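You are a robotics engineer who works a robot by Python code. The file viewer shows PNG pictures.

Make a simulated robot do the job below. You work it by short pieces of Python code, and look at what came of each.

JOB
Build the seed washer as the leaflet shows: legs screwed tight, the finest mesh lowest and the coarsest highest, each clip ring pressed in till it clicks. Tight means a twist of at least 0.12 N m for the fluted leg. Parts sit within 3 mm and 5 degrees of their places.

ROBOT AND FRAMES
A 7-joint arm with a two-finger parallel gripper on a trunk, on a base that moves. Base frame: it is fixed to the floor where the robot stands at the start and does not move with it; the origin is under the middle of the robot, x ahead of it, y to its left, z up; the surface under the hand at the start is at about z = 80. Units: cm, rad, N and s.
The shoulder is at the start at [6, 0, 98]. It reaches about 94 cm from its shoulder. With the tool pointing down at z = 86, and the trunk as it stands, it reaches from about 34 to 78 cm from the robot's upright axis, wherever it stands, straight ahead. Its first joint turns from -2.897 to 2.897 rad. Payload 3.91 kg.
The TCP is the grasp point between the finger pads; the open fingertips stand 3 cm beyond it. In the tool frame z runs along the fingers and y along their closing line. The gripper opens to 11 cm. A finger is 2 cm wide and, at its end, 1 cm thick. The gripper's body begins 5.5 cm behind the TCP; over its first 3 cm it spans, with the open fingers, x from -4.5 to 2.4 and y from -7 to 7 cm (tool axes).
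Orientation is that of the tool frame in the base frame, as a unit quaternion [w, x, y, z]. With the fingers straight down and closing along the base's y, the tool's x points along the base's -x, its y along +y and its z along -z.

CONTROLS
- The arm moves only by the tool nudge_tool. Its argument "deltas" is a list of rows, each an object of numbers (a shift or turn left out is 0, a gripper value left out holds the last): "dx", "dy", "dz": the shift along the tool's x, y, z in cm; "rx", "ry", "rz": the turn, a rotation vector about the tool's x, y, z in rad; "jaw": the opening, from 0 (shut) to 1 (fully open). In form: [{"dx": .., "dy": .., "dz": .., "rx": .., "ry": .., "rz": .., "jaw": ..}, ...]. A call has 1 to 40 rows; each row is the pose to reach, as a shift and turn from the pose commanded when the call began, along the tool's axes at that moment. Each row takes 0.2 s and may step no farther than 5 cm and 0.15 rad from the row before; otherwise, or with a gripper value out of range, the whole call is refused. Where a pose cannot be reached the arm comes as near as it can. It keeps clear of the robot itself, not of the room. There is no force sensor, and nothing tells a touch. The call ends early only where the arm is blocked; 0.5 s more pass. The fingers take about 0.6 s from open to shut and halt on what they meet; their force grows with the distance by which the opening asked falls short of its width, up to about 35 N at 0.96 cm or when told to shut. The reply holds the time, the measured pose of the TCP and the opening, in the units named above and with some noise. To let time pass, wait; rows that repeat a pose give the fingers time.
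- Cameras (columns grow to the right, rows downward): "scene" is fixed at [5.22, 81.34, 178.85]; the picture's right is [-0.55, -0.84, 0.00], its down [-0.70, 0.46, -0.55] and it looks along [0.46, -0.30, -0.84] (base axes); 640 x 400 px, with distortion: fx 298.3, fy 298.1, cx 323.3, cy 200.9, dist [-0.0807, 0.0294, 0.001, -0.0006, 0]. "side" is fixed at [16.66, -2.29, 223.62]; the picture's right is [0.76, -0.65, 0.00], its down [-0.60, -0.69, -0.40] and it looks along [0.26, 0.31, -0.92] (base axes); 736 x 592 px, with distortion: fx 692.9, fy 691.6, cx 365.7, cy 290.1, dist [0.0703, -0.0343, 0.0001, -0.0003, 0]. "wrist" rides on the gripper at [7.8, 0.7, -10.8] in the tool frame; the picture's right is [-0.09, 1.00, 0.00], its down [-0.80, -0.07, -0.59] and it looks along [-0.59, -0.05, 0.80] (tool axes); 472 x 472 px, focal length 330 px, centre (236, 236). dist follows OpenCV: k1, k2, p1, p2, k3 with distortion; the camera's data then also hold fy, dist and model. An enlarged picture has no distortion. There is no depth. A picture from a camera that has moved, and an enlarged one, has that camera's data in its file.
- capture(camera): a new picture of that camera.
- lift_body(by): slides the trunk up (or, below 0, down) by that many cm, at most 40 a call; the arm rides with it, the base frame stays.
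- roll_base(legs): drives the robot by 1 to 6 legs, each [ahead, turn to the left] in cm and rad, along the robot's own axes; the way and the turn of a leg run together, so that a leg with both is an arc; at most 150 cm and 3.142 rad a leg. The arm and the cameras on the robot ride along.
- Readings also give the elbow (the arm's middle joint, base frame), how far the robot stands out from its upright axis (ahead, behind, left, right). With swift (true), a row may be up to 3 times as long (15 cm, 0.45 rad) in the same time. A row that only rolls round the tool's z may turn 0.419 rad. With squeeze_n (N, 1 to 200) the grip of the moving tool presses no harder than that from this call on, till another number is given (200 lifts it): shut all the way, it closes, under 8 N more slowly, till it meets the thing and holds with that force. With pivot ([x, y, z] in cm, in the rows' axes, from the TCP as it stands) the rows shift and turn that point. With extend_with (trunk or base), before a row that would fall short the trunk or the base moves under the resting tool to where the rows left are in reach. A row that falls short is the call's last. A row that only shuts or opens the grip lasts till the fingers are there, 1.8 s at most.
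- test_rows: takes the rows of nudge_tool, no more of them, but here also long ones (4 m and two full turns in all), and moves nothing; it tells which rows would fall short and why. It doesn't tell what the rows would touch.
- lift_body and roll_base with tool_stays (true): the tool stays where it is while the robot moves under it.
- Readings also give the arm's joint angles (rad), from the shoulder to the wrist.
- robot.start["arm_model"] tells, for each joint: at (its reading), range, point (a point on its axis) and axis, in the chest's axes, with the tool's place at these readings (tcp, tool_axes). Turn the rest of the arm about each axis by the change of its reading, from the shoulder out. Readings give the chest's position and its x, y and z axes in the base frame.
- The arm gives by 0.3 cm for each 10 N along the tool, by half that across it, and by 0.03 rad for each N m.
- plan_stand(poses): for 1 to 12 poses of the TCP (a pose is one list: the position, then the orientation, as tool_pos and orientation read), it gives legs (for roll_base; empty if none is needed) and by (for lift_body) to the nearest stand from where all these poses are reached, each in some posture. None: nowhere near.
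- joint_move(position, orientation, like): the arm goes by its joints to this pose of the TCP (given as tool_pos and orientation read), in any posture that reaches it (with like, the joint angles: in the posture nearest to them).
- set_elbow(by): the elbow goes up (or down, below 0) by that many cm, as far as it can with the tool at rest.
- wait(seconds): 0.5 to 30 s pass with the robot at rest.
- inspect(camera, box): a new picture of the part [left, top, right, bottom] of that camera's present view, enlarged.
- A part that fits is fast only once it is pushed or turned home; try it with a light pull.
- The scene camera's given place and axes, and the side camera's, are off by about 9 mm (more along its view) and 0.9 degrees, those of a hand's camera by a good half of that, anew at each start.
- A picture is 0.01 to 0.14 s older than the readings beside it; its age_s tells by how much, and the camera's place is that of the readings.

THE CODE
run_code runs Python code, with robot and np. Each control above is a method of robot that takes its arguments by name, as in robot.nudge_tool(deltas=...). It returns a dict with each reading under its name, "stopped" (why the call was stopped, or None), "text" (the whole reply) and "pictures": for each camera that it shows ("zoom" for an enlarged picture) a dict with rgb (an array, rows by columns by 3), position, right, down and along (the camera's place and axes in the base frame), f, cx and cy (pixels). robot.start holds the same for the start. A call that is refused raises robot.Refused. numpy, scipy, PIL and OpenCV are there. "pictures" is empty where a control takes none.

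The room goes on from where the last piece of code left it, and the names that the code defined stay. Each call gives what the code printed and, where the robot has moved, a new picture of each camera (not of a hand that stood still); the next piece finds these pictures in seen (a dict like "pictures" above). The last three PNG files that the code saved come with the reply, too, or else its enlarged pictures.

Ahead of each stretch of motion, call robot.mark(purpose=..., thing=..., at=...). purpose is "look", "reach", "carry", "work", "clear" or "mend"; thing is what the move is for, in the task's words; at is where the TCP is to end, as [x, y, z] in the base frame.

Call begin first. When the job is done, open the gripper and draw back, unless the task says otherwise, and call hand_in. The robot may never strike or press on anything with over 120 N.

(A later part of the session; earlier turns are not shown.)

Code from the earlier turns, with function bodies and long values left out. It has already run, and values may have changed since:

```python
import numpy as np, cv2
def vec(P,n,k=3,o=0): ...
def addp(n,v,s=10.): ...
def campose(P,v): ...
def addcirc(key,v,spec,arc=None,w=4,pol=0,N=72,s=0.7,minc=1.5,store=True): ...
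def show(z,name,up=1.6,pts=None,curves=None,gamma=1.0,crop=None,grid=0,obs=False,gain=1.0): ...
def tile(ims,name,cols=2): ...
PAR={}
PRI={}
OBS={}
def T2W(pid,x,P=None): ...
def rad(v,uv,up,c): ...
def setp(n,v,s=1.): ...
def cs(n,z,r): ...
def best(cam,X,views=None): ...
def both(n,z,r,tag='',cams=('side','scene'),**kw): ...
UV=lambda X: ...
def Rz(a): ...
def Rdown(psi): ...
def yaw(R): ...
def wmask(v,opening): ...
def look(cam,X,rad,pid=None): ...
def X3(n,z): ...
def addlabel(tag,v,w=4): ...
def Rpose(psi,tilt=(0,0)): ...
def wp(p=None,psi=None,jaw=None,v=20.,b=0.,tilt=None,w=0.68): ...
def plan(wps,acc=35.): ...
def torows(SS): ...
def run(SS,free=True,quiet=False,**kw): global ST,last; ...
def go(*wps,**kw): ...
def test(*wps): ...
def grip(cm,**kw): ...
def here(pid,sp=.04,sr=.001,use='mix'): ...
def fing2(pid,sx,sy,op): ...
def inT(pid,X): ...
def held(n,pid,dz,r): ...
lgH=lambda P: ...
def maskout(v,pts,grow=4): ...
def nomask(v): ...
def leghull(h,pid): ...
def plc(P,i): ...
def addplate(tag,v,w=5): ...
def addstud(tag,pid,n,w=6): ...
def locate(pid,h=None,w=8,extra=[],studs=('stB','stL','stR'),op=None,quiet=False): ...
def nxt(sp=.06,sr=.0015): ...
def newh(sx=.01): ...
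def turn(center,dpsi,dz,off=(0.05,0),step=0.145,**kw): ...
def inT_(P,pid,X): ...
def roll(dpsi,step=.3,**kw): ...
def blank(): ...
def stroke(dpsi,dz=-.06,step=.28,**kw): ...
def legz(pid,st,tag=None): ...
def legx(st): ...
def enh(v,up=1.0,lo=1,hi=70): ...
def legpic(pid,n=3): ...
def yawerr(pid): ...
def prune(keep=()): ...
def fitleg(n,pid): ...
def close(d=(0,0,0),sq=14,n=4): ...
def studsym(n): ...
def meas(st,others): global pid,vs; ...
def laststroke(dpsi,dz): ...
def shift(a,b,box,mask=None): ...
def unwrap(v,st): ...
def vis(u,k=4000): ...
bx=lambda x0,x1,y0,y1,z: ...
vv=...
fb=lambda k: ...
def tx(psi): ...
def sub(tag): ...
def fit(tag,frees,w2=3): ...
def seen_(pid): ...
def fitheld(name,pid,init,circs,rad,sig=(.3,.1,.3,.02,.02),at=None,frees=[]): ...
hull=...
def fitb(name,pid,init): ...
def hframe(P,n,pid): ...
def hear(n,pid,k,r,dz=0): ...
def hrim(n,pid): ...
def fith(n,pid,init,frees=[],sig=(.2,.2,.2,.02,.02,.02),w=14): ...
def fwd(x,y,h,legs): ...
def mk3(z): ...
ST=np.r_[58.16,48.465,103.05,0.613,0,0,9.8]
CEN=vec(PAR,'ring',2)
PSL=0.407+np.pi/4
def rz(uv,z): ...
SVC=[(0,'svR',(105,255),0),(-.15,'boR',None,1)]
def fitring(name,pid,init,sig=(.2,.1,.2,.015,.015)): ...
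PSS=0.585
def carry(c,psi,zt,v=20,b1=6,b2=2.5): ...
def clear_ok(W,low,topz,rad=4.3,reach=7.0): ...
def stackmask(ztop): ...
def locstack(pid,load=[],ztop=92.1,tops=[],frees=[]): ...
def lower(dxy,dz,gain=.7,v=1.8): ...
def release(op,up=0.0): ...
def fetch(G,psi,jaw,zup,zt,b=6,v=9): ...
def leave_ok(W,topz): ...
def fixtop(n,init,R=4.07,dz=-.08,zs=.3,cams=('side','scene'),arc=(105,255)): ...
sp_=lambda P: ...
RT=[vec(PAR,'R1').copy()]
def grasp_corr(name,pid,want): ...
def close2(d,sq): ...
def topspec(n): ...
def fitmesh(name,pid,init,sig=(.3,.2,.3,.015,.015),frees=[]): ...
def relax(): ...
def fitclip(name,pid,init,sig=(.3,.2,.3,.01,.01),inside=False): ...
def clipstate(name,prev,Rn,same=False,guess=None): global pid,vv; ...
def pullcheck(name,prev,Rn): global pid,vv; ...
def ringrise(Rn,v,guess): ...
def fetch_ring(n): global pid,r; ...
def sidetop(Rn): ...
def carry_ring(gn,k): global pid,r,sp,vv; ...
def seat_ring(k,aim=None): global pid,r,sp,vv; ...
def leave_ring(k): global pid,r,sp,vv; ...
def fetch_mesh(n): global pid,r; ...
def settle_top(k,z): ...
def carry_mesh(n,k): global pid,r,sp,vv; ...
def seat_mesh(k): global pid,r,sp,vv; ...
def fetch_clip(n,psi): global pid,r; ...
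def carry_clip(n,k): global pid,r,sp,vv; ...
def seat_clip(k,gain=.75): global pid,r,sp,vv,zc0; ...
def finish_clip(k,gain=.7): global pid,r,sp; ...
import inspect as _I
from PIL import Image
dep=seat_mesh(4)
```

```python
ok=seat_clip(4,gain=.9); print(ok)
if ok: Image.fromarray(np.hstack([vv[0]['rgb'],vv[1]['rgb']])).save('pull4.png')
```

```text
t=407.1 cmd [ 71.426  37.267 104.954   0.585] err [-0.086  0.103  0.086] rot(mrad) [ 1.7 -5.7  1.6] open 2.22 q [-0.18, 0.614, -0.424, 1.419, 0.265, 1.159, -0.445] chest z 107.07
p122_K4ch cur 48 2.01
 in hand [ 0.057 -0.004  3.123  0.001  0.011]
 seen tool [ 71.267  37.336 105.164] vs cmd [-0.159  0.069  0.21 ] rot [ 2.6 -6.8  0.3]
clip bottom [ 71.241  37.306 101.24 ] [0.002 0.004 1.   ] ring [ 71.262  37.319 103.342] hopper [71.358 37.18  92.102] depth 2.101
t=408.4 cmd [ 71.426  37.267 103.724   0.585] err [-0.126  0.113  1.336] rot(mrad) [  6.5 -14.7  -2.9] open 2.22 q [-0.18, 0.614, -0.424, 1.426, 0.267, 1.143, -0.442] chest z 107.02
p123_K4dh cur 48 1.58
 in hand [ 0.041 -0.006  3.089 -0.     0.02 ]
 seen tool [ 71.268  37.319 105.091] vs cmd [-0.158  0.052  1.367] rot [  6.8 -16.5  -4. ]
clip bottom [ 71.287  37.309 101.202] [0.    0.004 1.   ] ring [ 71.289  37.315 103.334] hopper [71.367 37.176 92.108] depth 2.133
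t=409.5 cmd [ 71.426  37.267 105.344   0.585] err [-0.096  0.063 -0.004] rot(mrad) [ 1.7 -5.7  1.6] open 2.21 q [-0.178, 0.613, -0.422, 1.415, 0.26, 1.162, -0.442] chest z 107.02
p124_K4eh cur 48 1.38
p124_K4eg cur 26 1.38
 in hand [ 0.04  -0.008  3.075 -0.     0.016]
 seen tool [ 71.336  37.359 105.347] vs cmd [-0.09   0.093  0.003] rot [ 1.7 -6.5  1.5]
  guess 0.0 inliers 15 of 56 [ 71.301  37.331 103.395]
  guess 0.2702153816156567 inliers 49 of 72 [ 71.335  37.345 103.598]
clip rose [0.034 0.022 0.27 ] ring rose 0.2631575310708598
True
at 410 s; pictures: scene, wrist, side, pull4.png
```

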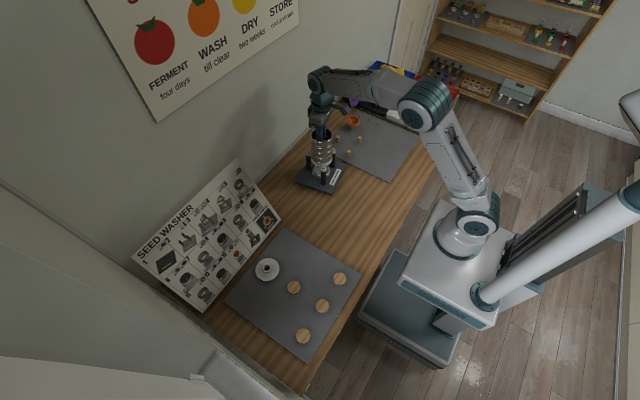

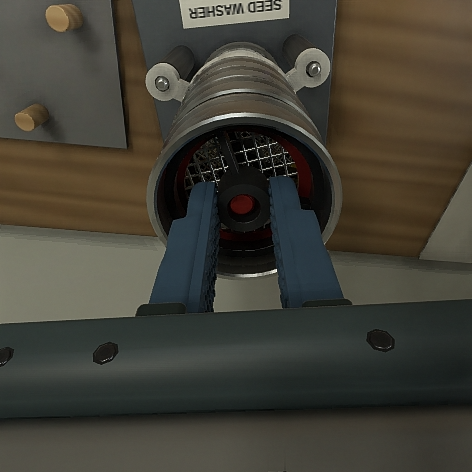

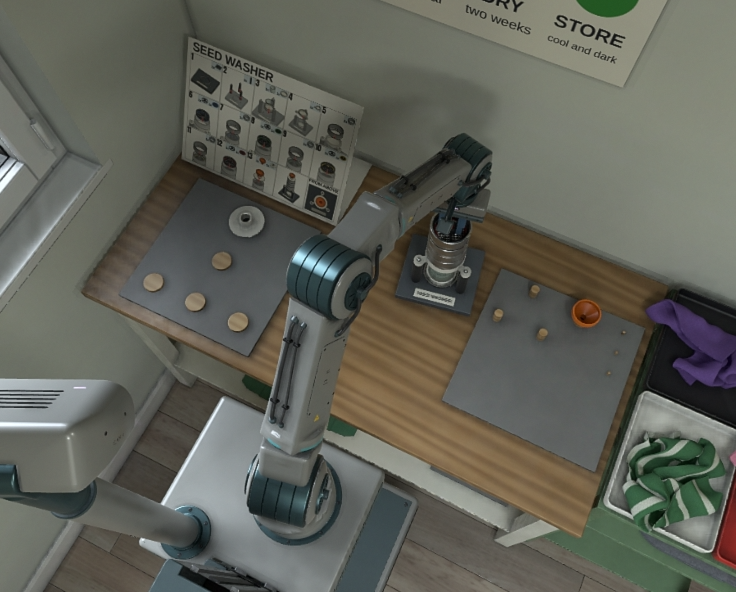

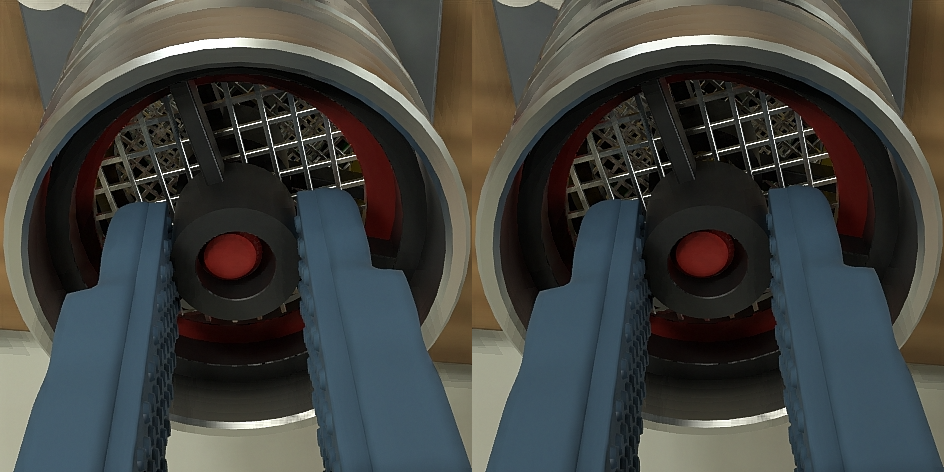

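```python
a=robot.inspect(camera='side',box=[235,140,355,236])['pictures']['zoom']['rgb']
Image.fromarray(a).resize((1104,888),Image.LANCZOS).save('leaf_end.png')
b=robot.inspect(camera='scene',box=[185,195,291,301-40])['pictures']['zoom']['rgb']
v1=look('side',X3('lid',82),5); v2=look('scene',X3('lid',82),5); v3=look('side',X3('fun' if 'fun.0' in PAR else 'funnel',84),5); v4=look('scene',X3('fun' if 'fun.0' in PAR else 'funnel',84),5)
tile([v1['rgb'],v3['rgb'],v2['rgb'],v4['rgb']],'lidfun.png') if False else None
def sq(v):
    im=v['rgb']; H,W=im.shape[:2]; return np.array(Image.fromarray(im[:, (W-H)//2:(W-H)//2+H]).resize((500,500),Image.LANCZOS))
Image.fromarray(np.vstack([np.hstack([sq(v1),sq(v2)]),np.hstack([sq(v3),sq(v4)])])).save('lidfun.png')
print({k:round(v,3) for k,v in PAR.items() if k[:2] in('li','lb','fu')})
```

```text
{'lidt.0': np.float64(46.286), 'lidt.1': np.float64(76.119), 'lidt.2': np.float64(83.399), 'lid.0': np.float64(46.295), 'lid.1': np.float64(76.093), 'fun.0': np.float64(86.767), 'fun.1': np.float64(9.374), 'lidR': np.float64(4.089), 'lidZ': np.float64(81.792), 'lbR': np.float64(1.493), 'lbZ': np.float64(83.397), 'fuR': np.float64(2.946), 'fuZ': np.float64(85.652), 'lbdR': 4.1, 'lbdZ': 81.6}
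at 410 s; pictures: leaf_end.png, lidfun.png
```

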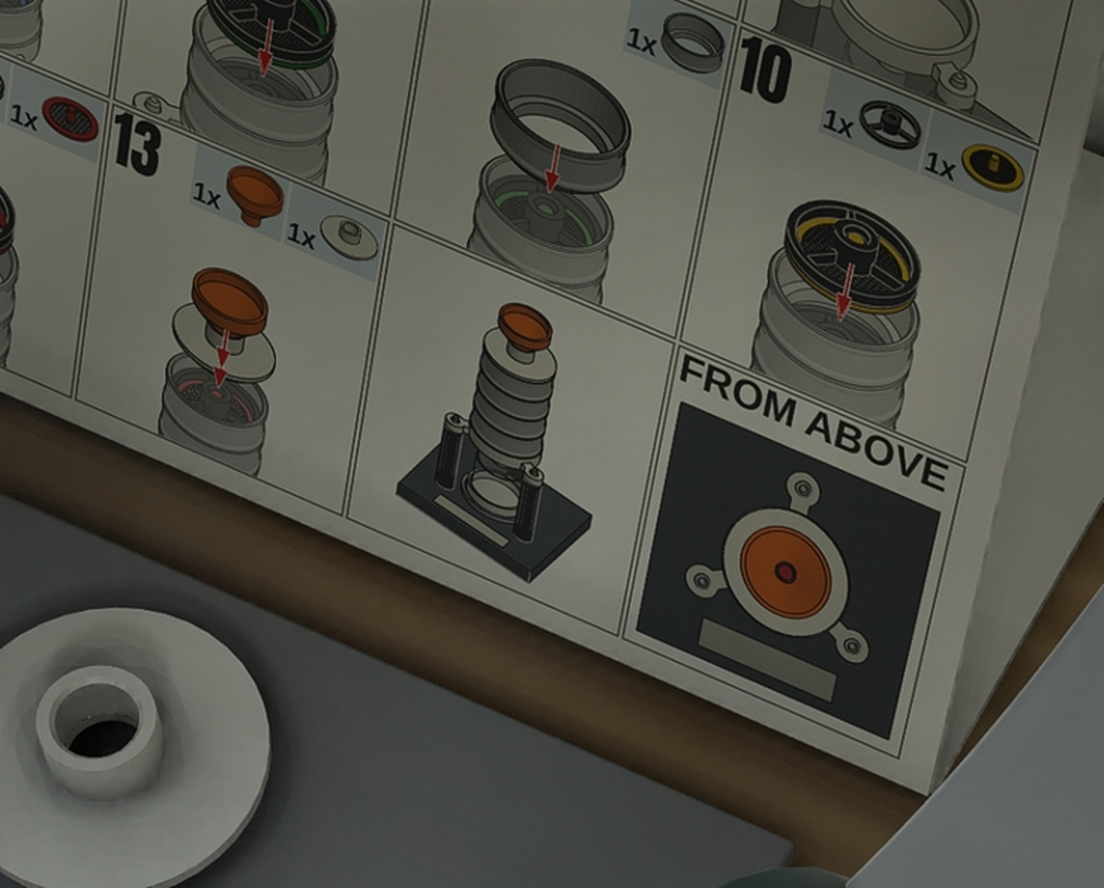

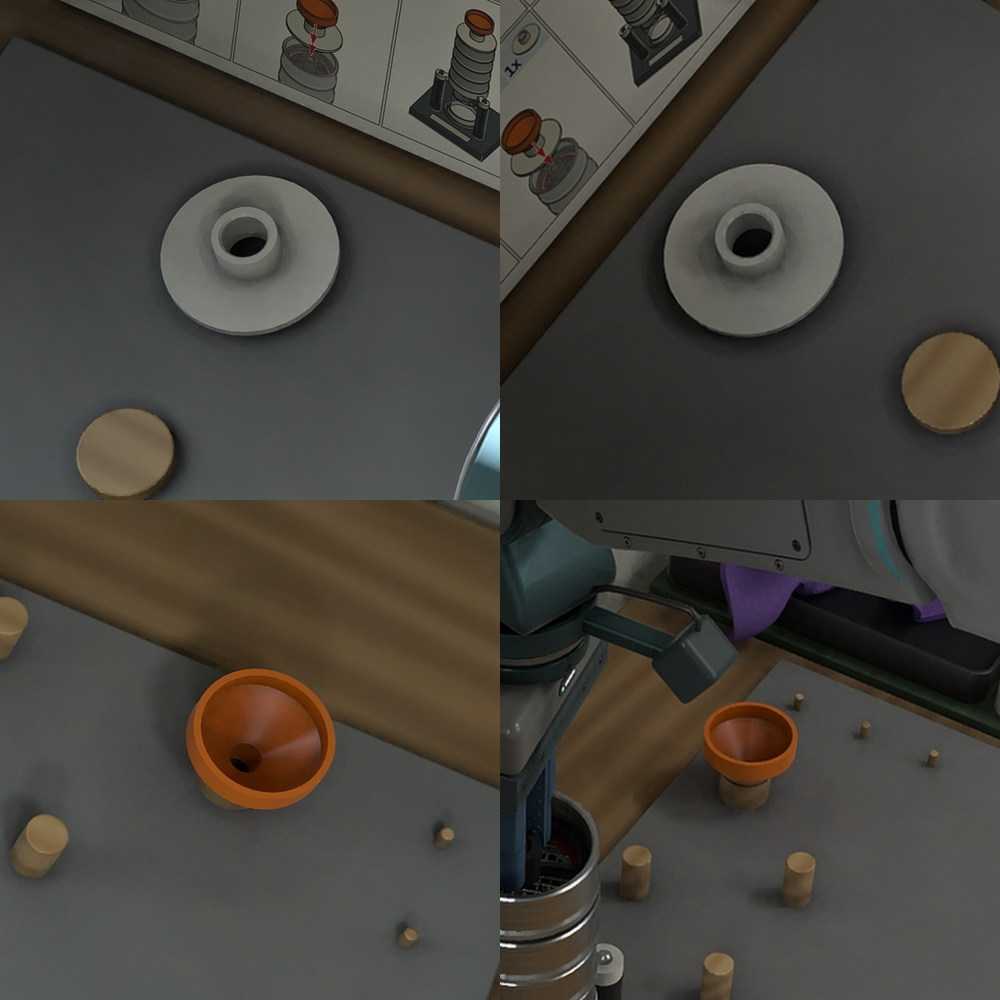

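```python
finish_clip(4)
G=X3('lid',PAR['lidZ']+.3+3)+[0,.03,0]; robot.mark(purpose='reach',thing='lid',at=list(G))
W=fetch(G,PSL,5.2,RT[-1][2]+3+3.5,99,b=6)
assert 'every row' in test(*W) and leave_ok(W,RT[-1][2])
r=go(*W); pid=nxt(); q=inT(pid,X3('lid',PAR['lidZ']-.08)); print(q)
vs_=sidetop('R4')
vl=look('wrist',X3('lid',82),5,pid)
print(PAR['svR'],PAR['boR'])
```

```text
t=410.4 cmd [ 71.418  37.169 104.954   0.585] err [ 0.002  0.021 -0.004] rot(mrad) [ 2.3 -7.7  1.6] open 2.21 q [-0.178, 0.613, -0.421, 1.422, 0.26, 1.154, -0.443] chest z 107.04
t=411.0 cmd [ 71.418  37.169 104.954   0.585] err [0.012 0.031 0.006] rot(mrad) [ 2.3 -7.7  1.6] open 3.58 q [-0.176, 0.613, -0.421, 1.424, 0.262, 1.154, -0.445] chest z 107.04
p125_K4fh cur 48 1.3
 in hand [ 0.043 -0.008  3.112  0.     0.011]
 seen tool [ 71.348  37.26  105.104] vs cmd [-0.07   0.091  0.15 ] rot [ 3.5 -7.6  0.7]
clip bottom [ 71.339  37.238 101.193] [0.001 0.003 1.   ] ring [ 71.342  37.239 103.327] hopper [71.382 37.162 92.11 ] depth 2.134
22 rows: every row is in reach
fingertips over the stack 1.4
t=415.9 cmd [46.295 76.123 85.092  1.192] err [0.105 0.007 0.098] rot(mrad) [-0.6  4.4 -3.1] open 5.15 q [-0.763, 1.023, -0.164, 1.204, 0.18, 0.929, -0.201] chest z 107.03
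[0.066 0.07  3.478]
 side camera: [ 71.307  37.243 103.327] model [ 71.342  37.239 103.327]
3.985 3.68
at 416 s; pictures: scene, wrist, side, 913_zoom.png, 916_zoom.png, 917_zoom.png
```

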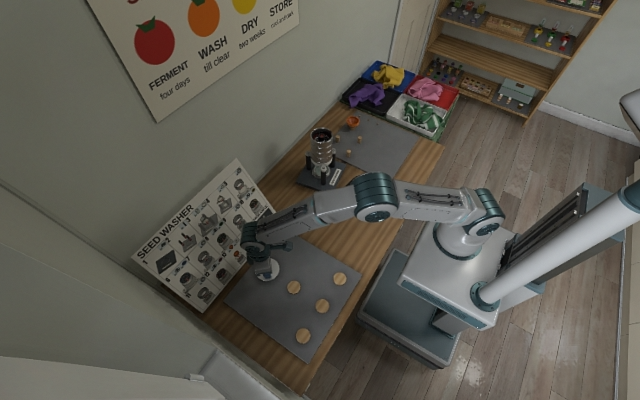

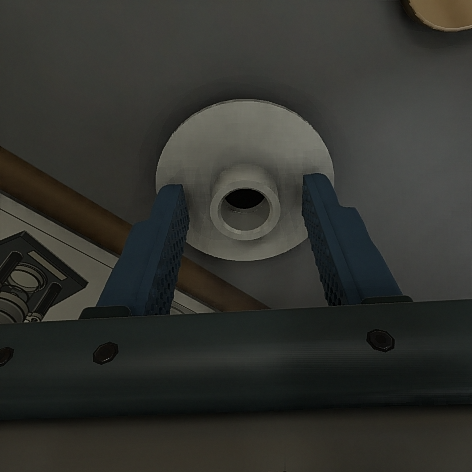

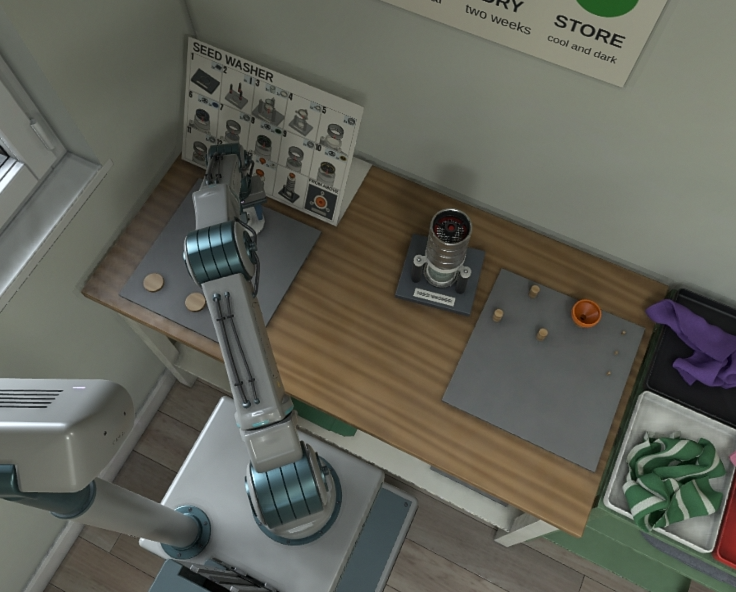

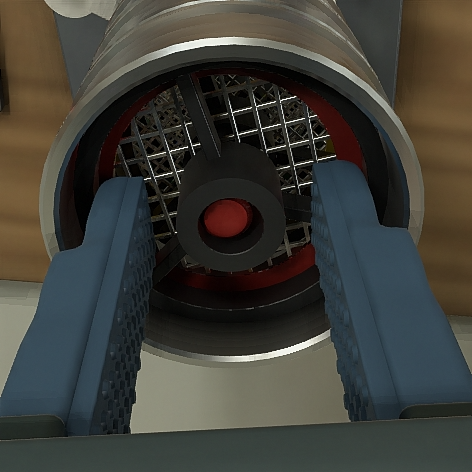

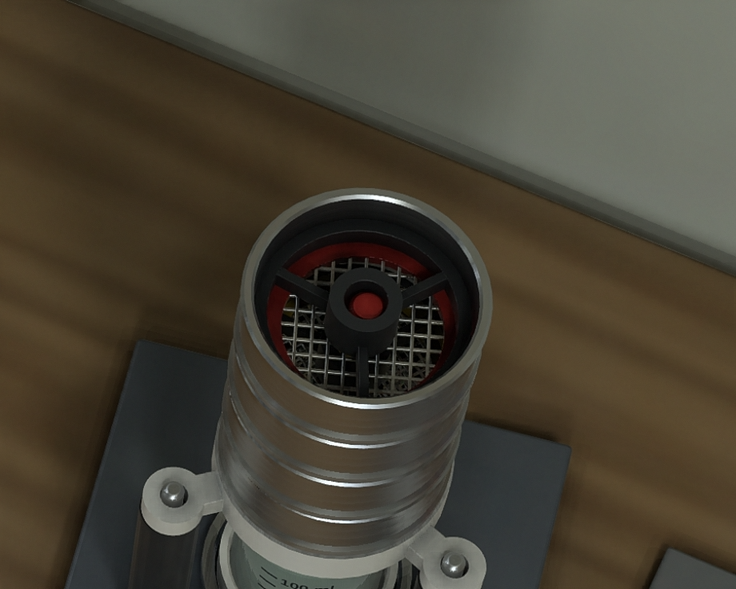

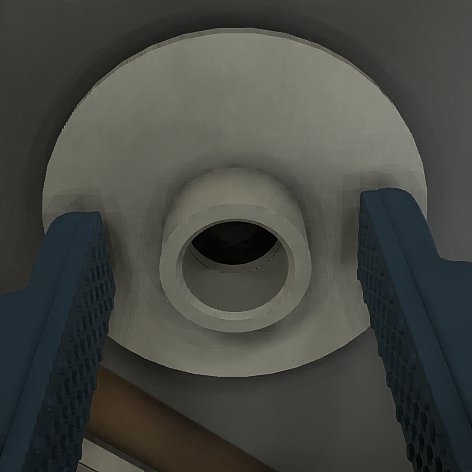

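```python
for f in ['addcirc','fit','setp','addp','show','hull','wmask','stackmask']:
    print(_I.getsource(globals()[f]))
print(SVC)
```

```text
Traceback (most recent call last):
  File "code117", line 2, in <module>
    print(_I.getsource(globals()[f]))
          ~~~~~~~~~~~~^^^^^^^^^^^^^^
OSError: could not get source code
at 416 s; pictures: none, as the robot has not moved
```

```python
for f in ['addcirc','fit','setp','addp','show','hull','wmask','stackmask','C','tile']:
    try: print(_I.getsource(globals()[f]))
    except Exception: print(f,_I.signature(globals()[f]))
print(SVC)
addp('ldH',[1.6],[.1]) if False else None
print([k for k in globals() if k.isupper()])
```

```text
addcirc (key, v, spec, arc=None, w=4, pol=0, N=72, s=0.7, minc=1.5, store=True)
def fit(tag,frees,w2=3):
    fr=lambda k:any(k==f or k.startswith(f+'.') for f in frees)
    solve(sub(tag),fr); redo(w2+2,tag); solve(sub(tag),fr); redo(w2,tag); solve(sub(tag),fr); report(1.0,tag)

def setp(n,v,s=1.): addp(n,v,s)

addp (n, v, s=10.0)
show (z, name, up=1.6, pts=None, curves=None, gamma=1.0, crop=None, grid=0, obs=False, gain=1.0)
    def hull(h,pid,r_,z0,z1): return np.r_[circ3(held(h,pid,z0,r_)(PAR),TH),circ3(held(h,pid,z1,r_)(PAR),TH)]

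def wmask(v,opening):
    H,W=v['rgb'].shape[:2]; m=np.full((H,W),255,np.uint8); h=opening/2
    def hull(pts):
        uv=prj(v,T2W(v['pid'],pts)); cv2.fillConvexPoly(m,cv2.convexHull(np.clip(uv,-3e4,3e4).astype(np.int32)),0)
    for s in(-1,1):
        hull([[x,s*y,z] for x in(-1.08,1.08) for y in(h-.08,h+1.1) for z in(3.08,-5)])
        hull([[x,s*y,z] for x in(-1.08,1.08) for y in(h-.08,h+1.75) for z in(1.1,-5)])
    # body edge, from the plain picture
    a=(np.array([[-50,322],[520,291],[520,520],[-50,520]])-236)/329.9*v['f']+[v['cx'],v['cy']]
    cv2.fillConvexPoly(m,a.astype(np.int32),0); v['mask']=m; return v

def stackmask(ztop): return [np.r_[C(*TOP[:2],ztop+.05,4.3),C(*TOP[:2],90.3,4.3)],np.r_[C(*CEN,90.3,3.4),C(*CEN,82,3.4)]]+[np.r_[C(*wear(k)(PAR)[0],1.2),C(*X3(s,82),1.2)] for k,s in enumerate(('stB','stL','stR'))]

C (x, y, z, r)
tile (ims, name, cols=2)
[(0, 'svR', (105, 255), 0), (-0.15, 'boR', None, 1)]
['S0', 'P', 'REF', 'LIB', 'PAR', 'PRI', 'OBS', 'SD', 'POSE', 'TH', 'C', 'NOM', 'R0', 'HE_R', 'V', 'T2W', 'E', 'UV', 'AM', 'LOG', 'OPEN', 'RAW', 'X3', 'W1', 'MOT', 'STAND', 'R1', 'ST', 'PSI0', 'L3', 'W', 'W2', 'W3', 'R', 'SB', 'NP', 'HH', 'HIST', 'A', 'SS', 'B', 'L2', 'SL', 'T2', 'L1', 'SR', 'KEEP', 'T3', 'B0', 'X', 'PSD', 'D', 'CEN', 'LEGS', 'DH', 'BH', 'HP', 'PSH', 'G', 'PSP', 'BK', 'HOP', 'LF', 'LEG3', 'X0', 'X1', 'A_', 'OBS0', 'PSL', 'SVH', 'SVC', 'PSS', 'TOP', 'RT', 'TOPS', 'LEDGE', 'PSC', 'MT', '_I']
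at 416 s; pictures: none, as the robot has not moved
```

```python
addp('LDH',1.6,.08) if False else None
for k,(v_,s_) in dict(ldH=(1.6,.1),ldR=(4.1,.005),ldB=(1.5,.03),ldI=(1.1,.1)).items():
    PAR[k]=v_; PRI[k]=(v_,s_)
print(list(PRI.items())[:2], PRI.get('lidR'))
def fitlid(name,pid,init,sig=(.3,.3,.3,.004,.004),frees=[]):
    for k in [k for k in OBS if k.startswith(pid+'_'+name)]: OBS.pop(k)
    addp(name,init,sig); t=pid+'_'+name; v=look('wrist',T2W(pid,np.array(init[:3])-[0,0,.4]),4.7,pid)
    addcirc(t+'o',v,held(name,pid,0,'ldR'),arc=[(-110,110)],w=9,pol=-1,N=120)
    addcirc(t+'b',v,held(name,pid,'ldH','ldB'),arc=[(-100,100)],w=7,N=120)
    addcirc(t+'i',v,held(name,pid,'ldH','ldI'),w=7,pol=1,N=120)
    fit(t,[name]+frees,2); print(' in hand',vec(PAR,name,5),[ (f,round(PAR[f],3)) for f in frees]); return v
v=fitlid('gl',pid,[*q,0,0],frees=['ldH','ldB','ldI'])
show(v,'lidfit.png',up=2,obs=True)
```

```text
[('side.0', (0.0, 0.9)), ('side.1', (0.0, 0.9))] (4.15, 1)
p126_glb cur 58 2.08
 in hand [0.033 0.044 3.625 0.001 0.001] [('ldH', np.float64(1.715)), ('ldB', np.float64(1.475)), ('ldI', np.float64(1.051))]
at 416 s; pictures: lidfit.png
```

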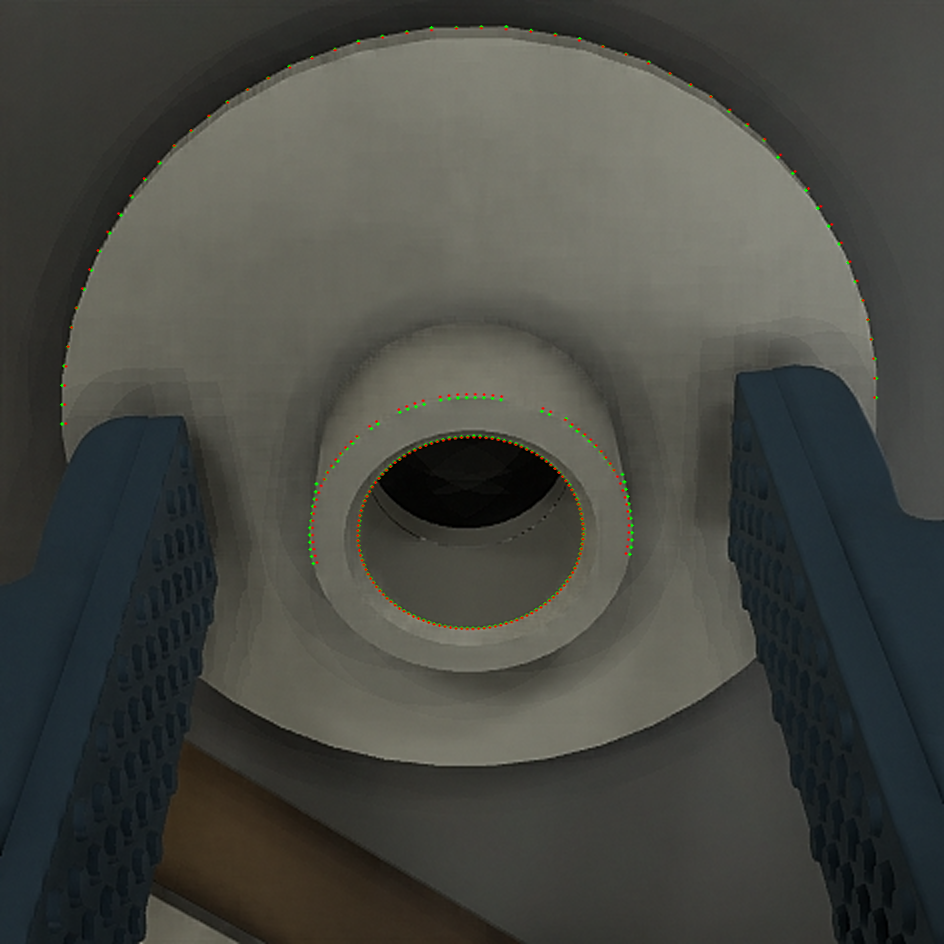

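```python
for k,(v_,s_) in dict(ldH=(1.6,.2),ldT=(.3,.1),ldC=(.12,.05),ldJ=(1.17,.1)).items():
    PAR[k]=v_; PRI[k]=(v_,s_)
def fitlid(name,pid,init,sig=(.3,.3,.3,.004,.004),frees=[],w=7):
    for k in [k for k in OBS if k.startswith(pid+'_'+name)]: OBS.pop(k)
    addp(name,init,sig); t=pid+'_'+name; v=look('wrist',T2W(pid,np.array(init[:3])-[0,0,.4]),4.7,pid)
    addcirc(t+'o',v,held(name,pid,0,'ldR'),arc=[(100,260)],w=w,N=120)
    addcirc(t+'u',v,held(name,pid,lambda P:-P['ldT'],'ldR'),arc=[(-75,75)],w=w,N=120)
    addcirc(t+'b',v,held(name,pid,'ldH','ldB'),arc=[(95,265)],w=w,N=90)
    addcirc(t+'i',v,held(name,pid,lambda P:P['ldH']-P['ldC'],'ldI'),w=w-2,pol=1,N=90)
    fit(t,[name]+frees,2); print(' in hand',vec(PAR,name,5),[ (f,round(PAR[f],3)) for f in frees]); return v
v=fitlid('gl',pid,[.03,.04,3.4,0,0],frees=['ldH','ldB','ldI','ldT'])
show(v,'lidfit.png',up=2,obs=True)
print(T2W(pid,vec(PAR,'gl')))
```

```text
in hand [ 0.01   0.04   3.444  0.002 -0.001] [('ldH', np.float64(1.612)), ('ldB', np.float64(1.494)), ('ldI', np.float64(1.054)), ('ldT', np.float64(0.293))]
[46.344 76.134 81.746]
at 416 s; pictures: lidfit.png
```

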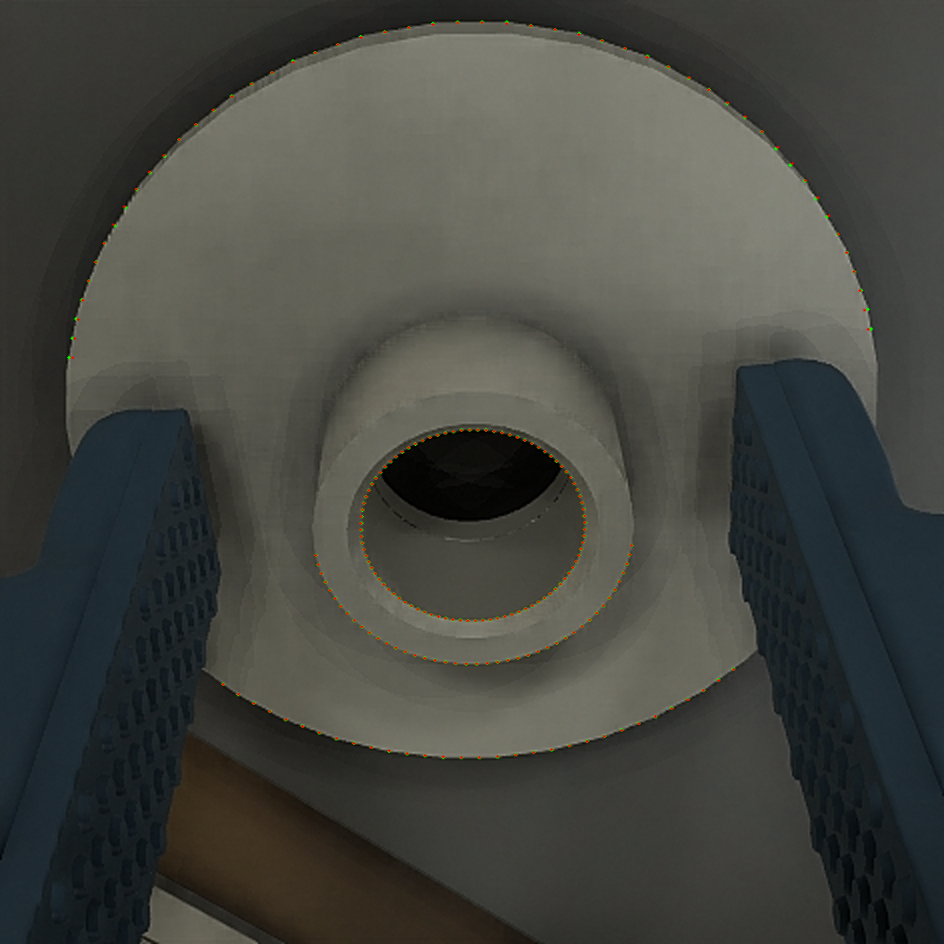

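```python
for k in ('ldH','ldB','ldI','ldT'): PRI[k]=(PAR[k],.01)
RT[-1][:2]=RT[-1][:2]*.6+.4*vec(PAR,'R4s')[:2]; RT[-1][2]=103.34; setp('R4',RT[-1],.1)
r=close2(grasp_corr('gl',pid,[0,0,3.22]),14)
pid=nxt(); v=fitlid('L',pid,[0,0,3.2,0,0],sig=(.2,.05,.2,.008,.008))
hv=vec(PAR,'L'); low=hv[2]+1.03; c=np.r_[RT[-1][:2],RT[-1][2]+.5+low]-hv[0]*tx(PSS)-[-.07,.04,.08]
W=carry(c,PSS,c[2]+2.5)
assert 'every row' in test(*W) and clear_ok(W,low,RT[-1][2]) and 2.7<r['opening']<3.2
robot.mark(purpose='carry',thing='lid',at=[c[0],c[1],c[2]-1.3]); r=go(*W)
pid=nxt(.08,.002); v2=fitlid('Lb',pid,vec(PAR,'L',5),sig=(.05,.03,.05,.008,.008),w=5)
vs=locstack(pid,[hull('Lb',pid,4.15,0,-1.0)],ztop=RT[-1][2])
sp=held('Lb',pid,-.3,0)(PAR); print('disc underside',sp[0],sp[2][:,2],'ring',RT[-1])
vsd=look('side',sp[0],4.5); vsc=look('scene',sp[0],4.5)
```

```text
t=417.5 cmd [46.262 76.13  84.868  1.192] err [-0.042  0.05   0.022] rot(mrad) [ 1.7  1.1 -1.4] open 2.85 q [-0.763, 1.026, -0.162, 1.21, 0.18, 0.918, -0.199] chest z 107.03
 in hand [ 0.019 -0.005  3.124  0.002  0.002] []
23 rows: every row is in reach
least clearance over the stack 2.62
t=422.6 cmd [ 71.413  37.211 107.914   0.585] err [-0.103  0.079 -0.044] rot(mrad) [-2.7 -5.   3.5] open 2.85 q [-0.176, 0.59, -0.426, 1.375, 0.243, 1.225, -0.431] chest z 106.98
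 in hand [ 0.02  -0.005  3.121  0.003  0.003] []
 seen tool [ 71.35   37.162 108.04 ] vs cmd [-0.063 -0.048  0.126] rot [-3.1 -4.6  1.3]
disc underside [ 71.352  37.135 104.619] [-0.004  0.007  1.   ] ring [ 71.328  37.24  103.34 ]
at 423 s; pictures: scene, wrist, side, 928_zoom.png, 929_zoom.png, 930_zoom.png
```

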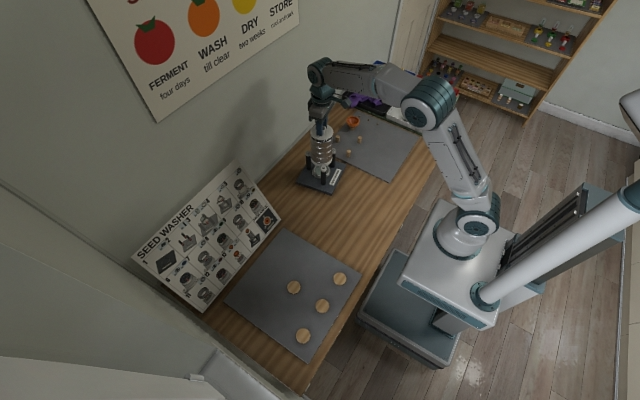

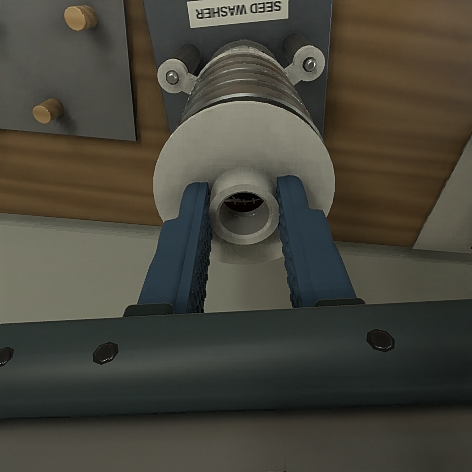

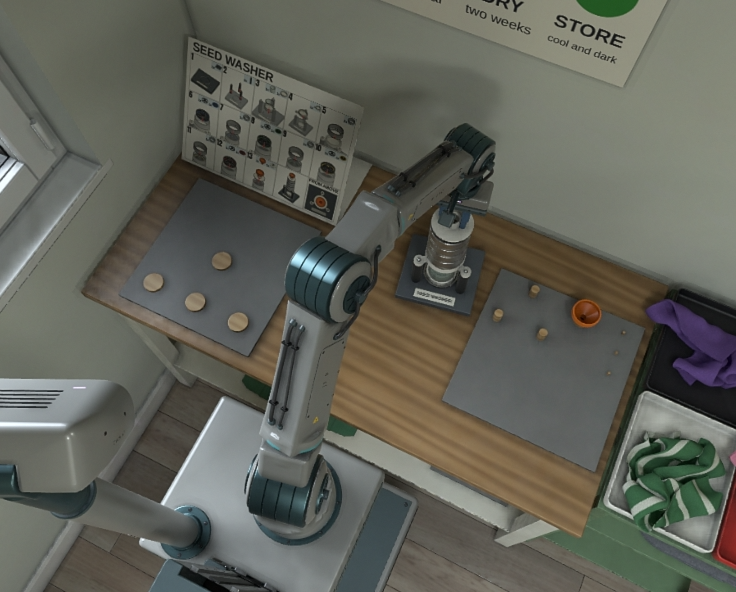

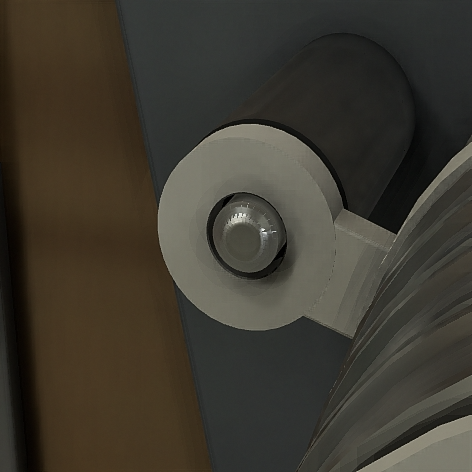

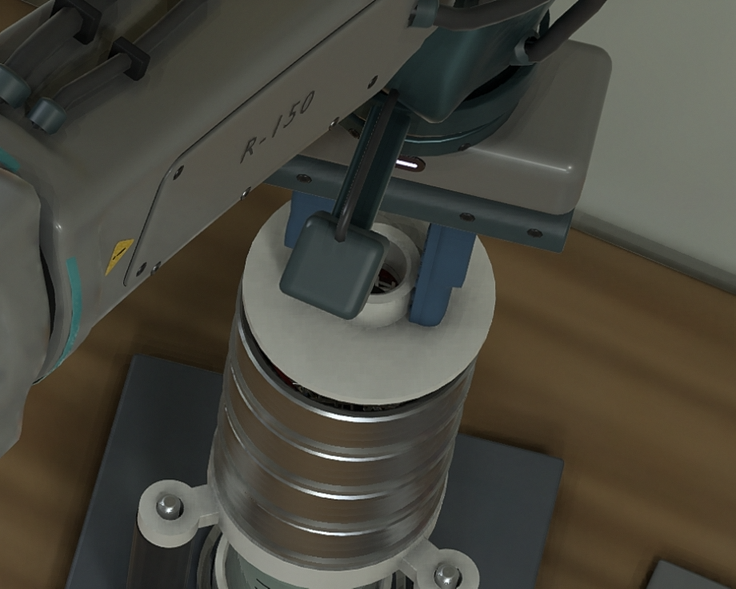

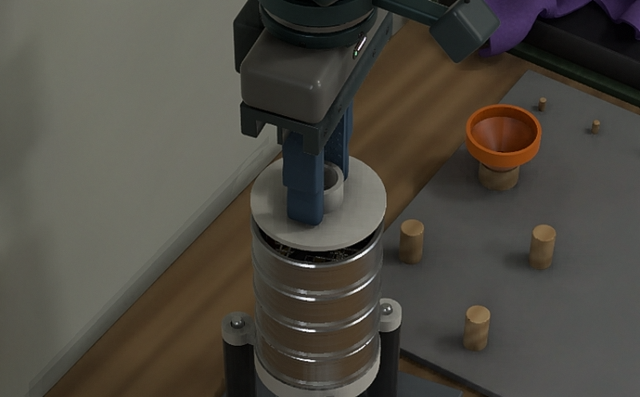

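```python
def fixlid(n,c,arcs=(None,None)):
    for k in [k for k in OBS if k.startswith(n+'_')]: OBS.pop(k)
    setp(n,c,[.3,.3,.1]); out=[]
    for cam in ('side','scene'):
        v=look(cam,c,4.5); p,R=campose(PAR,v); 
        a0=np.degrees(np.arctan2(p[1]-c[1],p[0]-c[0]))
        addcirc(n+'_'+cam+'u',v,lambda P:(vec(P,n)-[0,0,P['ldT']],P['ldR']),arc=[(a0-65,a0+65)],w=3,N=120)
        addcirc(n+'_'+cam+'t',v,lambda P:(vec(P,n),P['ldR']),arc=[(a0+95,a0+125),(a0-125,a0-95)],w=3,N=120)
        out.append(v)
    fit(n+'_',[n],2); print(' fixed cameras:',vec(PAR,n),'model',c); return out
o=fixlid('Lf',held('Lb',pid,0,0)(PAR)[0])
show(o[0],'a.png',up=1.3,obs=True); show(o[1],'b.png',up=1.5,obs=True); show(vs[0],'c.png',up=1.8,obs=True)
```

```text
Lf_sideu cur 35 1.17
Lf_sceneu cur 35 1.39
 fixed cameras: [ 71.305  37.139 105.005] model [ 71.351  37.137 104.919]
at 423 s; pictures: a.png, b.png, c.png
```

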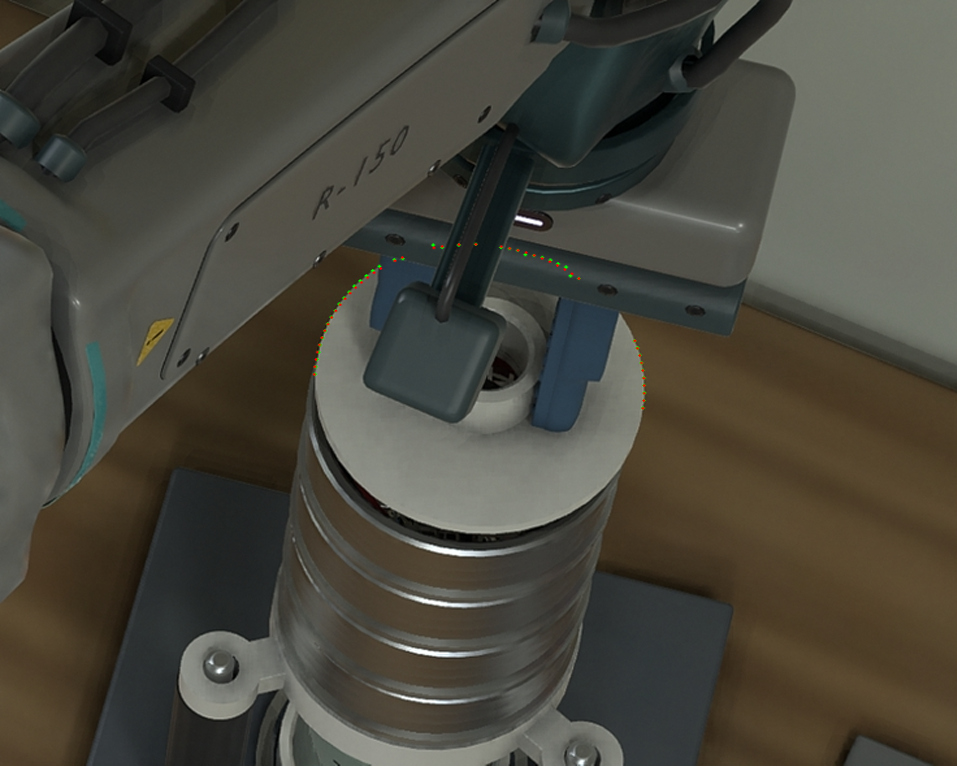

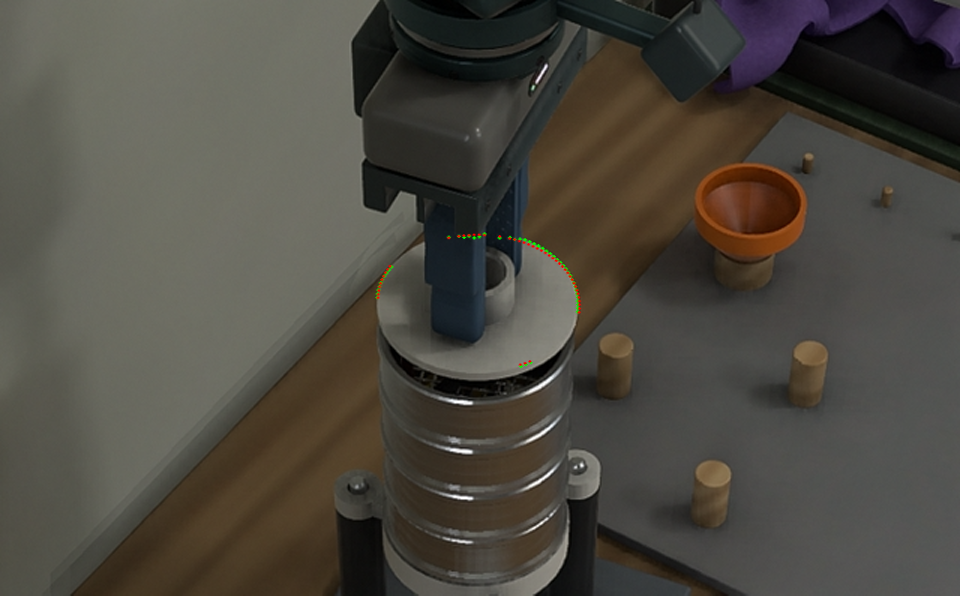

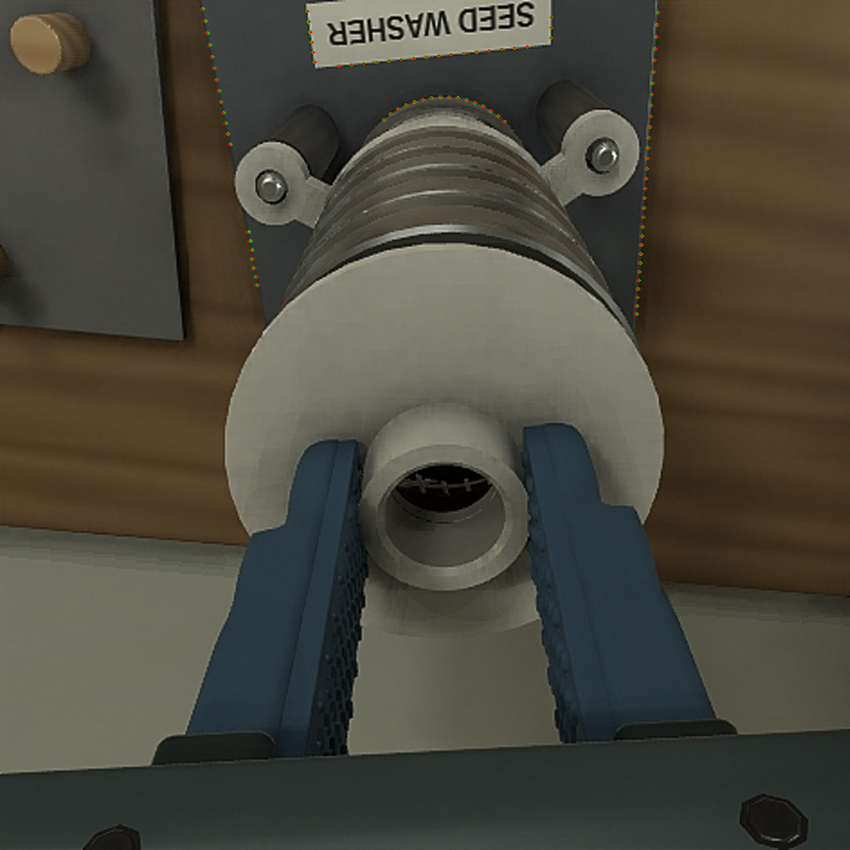

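```python
aim=RT[-1][:2]*.8+.2*CEN
r=lower(aim-sp[0][:2],RT[-1][2]-.17-sp[0][2],gain=.75)
pid=nxt(.08,.002); v2=fitlid('Lc',pid,vec(PAR,'Lb',5),sig=(.05,.03,.1,.01,.01),w=5)
vs=locstack(pid,[hull('Lc',pid,4.15,0,-.4)],ztop=RT[-1][2])
sp=held('Lc',pid,-.3,0)(PAR); print('disc underside',sp[0],sp[2][:,2],'ring',RT[-1])
vsd=look('side',sp[0],4.5); vsc=look('scene',sp[0],4.5)
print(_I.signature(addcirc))
```

```text
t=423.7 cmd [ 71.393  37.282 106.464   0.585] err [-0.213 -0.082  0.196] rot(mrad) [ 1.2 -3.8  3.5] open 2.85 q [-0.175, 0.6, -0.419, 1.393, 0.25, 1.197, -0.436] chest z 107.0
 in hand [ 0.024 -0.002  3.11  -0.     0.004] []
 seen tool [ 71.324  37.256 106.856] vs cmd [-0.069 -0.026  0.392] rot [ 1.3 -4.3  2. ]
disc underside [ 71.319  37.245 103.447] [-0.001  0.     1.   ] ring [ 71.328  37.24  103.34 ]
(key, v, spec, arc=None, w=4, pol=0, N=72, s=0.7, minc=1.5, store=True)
at 424 s; pictures: scene, wrist, side, 938_zoom.png, 939_zoom.png, 940_zoom.png
```

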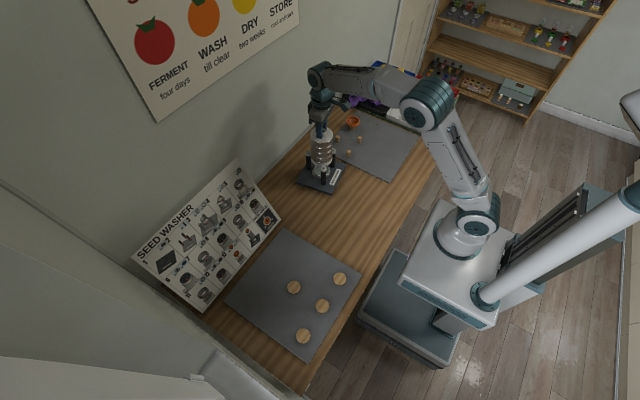

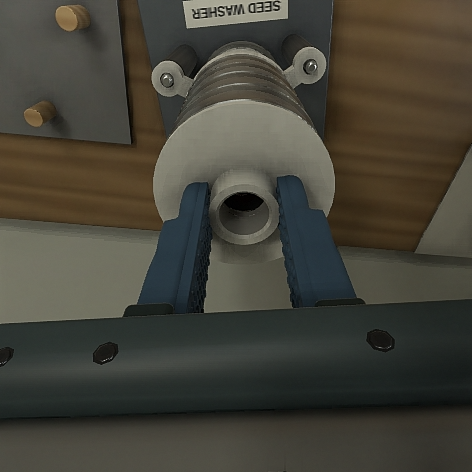

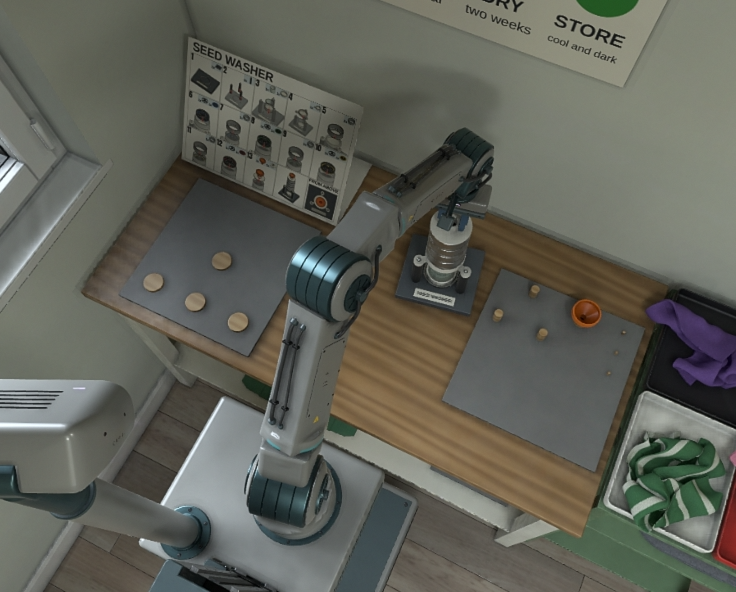

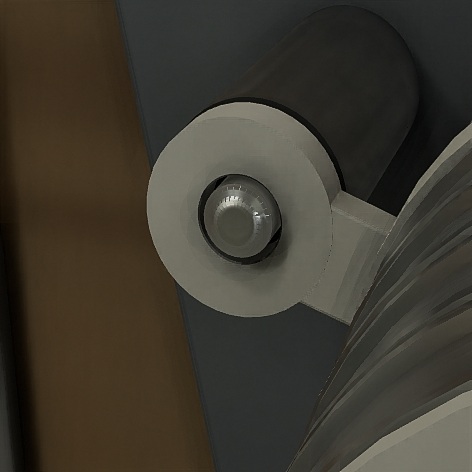

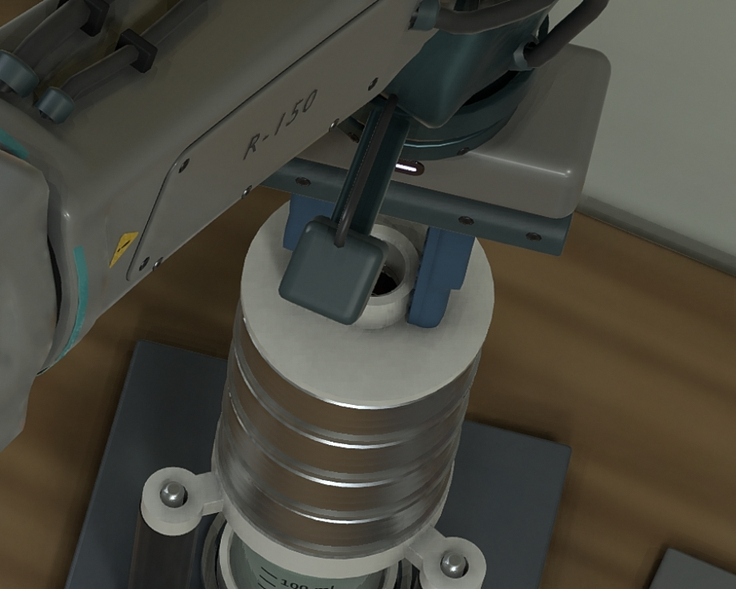

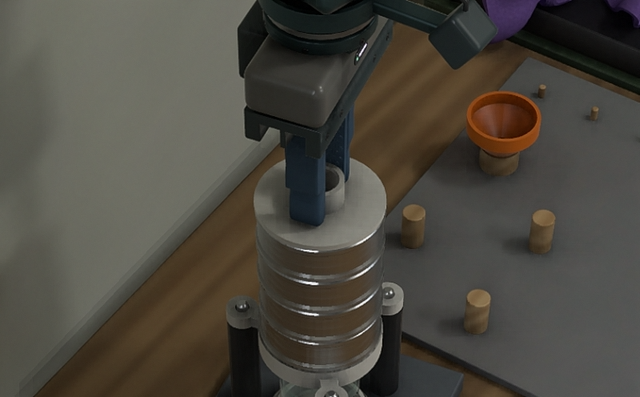

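```python
v=look('scene',sp[0],2); show(v,'a.png',up=2,crop=[200,120,440,300]) if False else None
Image.fromarray(v['rgb'][130:290,230:410]).resize((1080,960),Image.LANCZOS).save('a.png')
v=look('side',sp[0],2); Image.fromarray(v['rgb'][250:490,210:530]).resize((1120,840),Image.LANCZOS).save('b.png')
v=look('wrist',T2W(pid,[4,0,3.6]),1.5,pid); Image.fromarray(v['rgb']).resize((800,800),Image.LANCZOS).save('c.png')
```

```text
at 424 s; pictures: a.png, b.png, c.png
```

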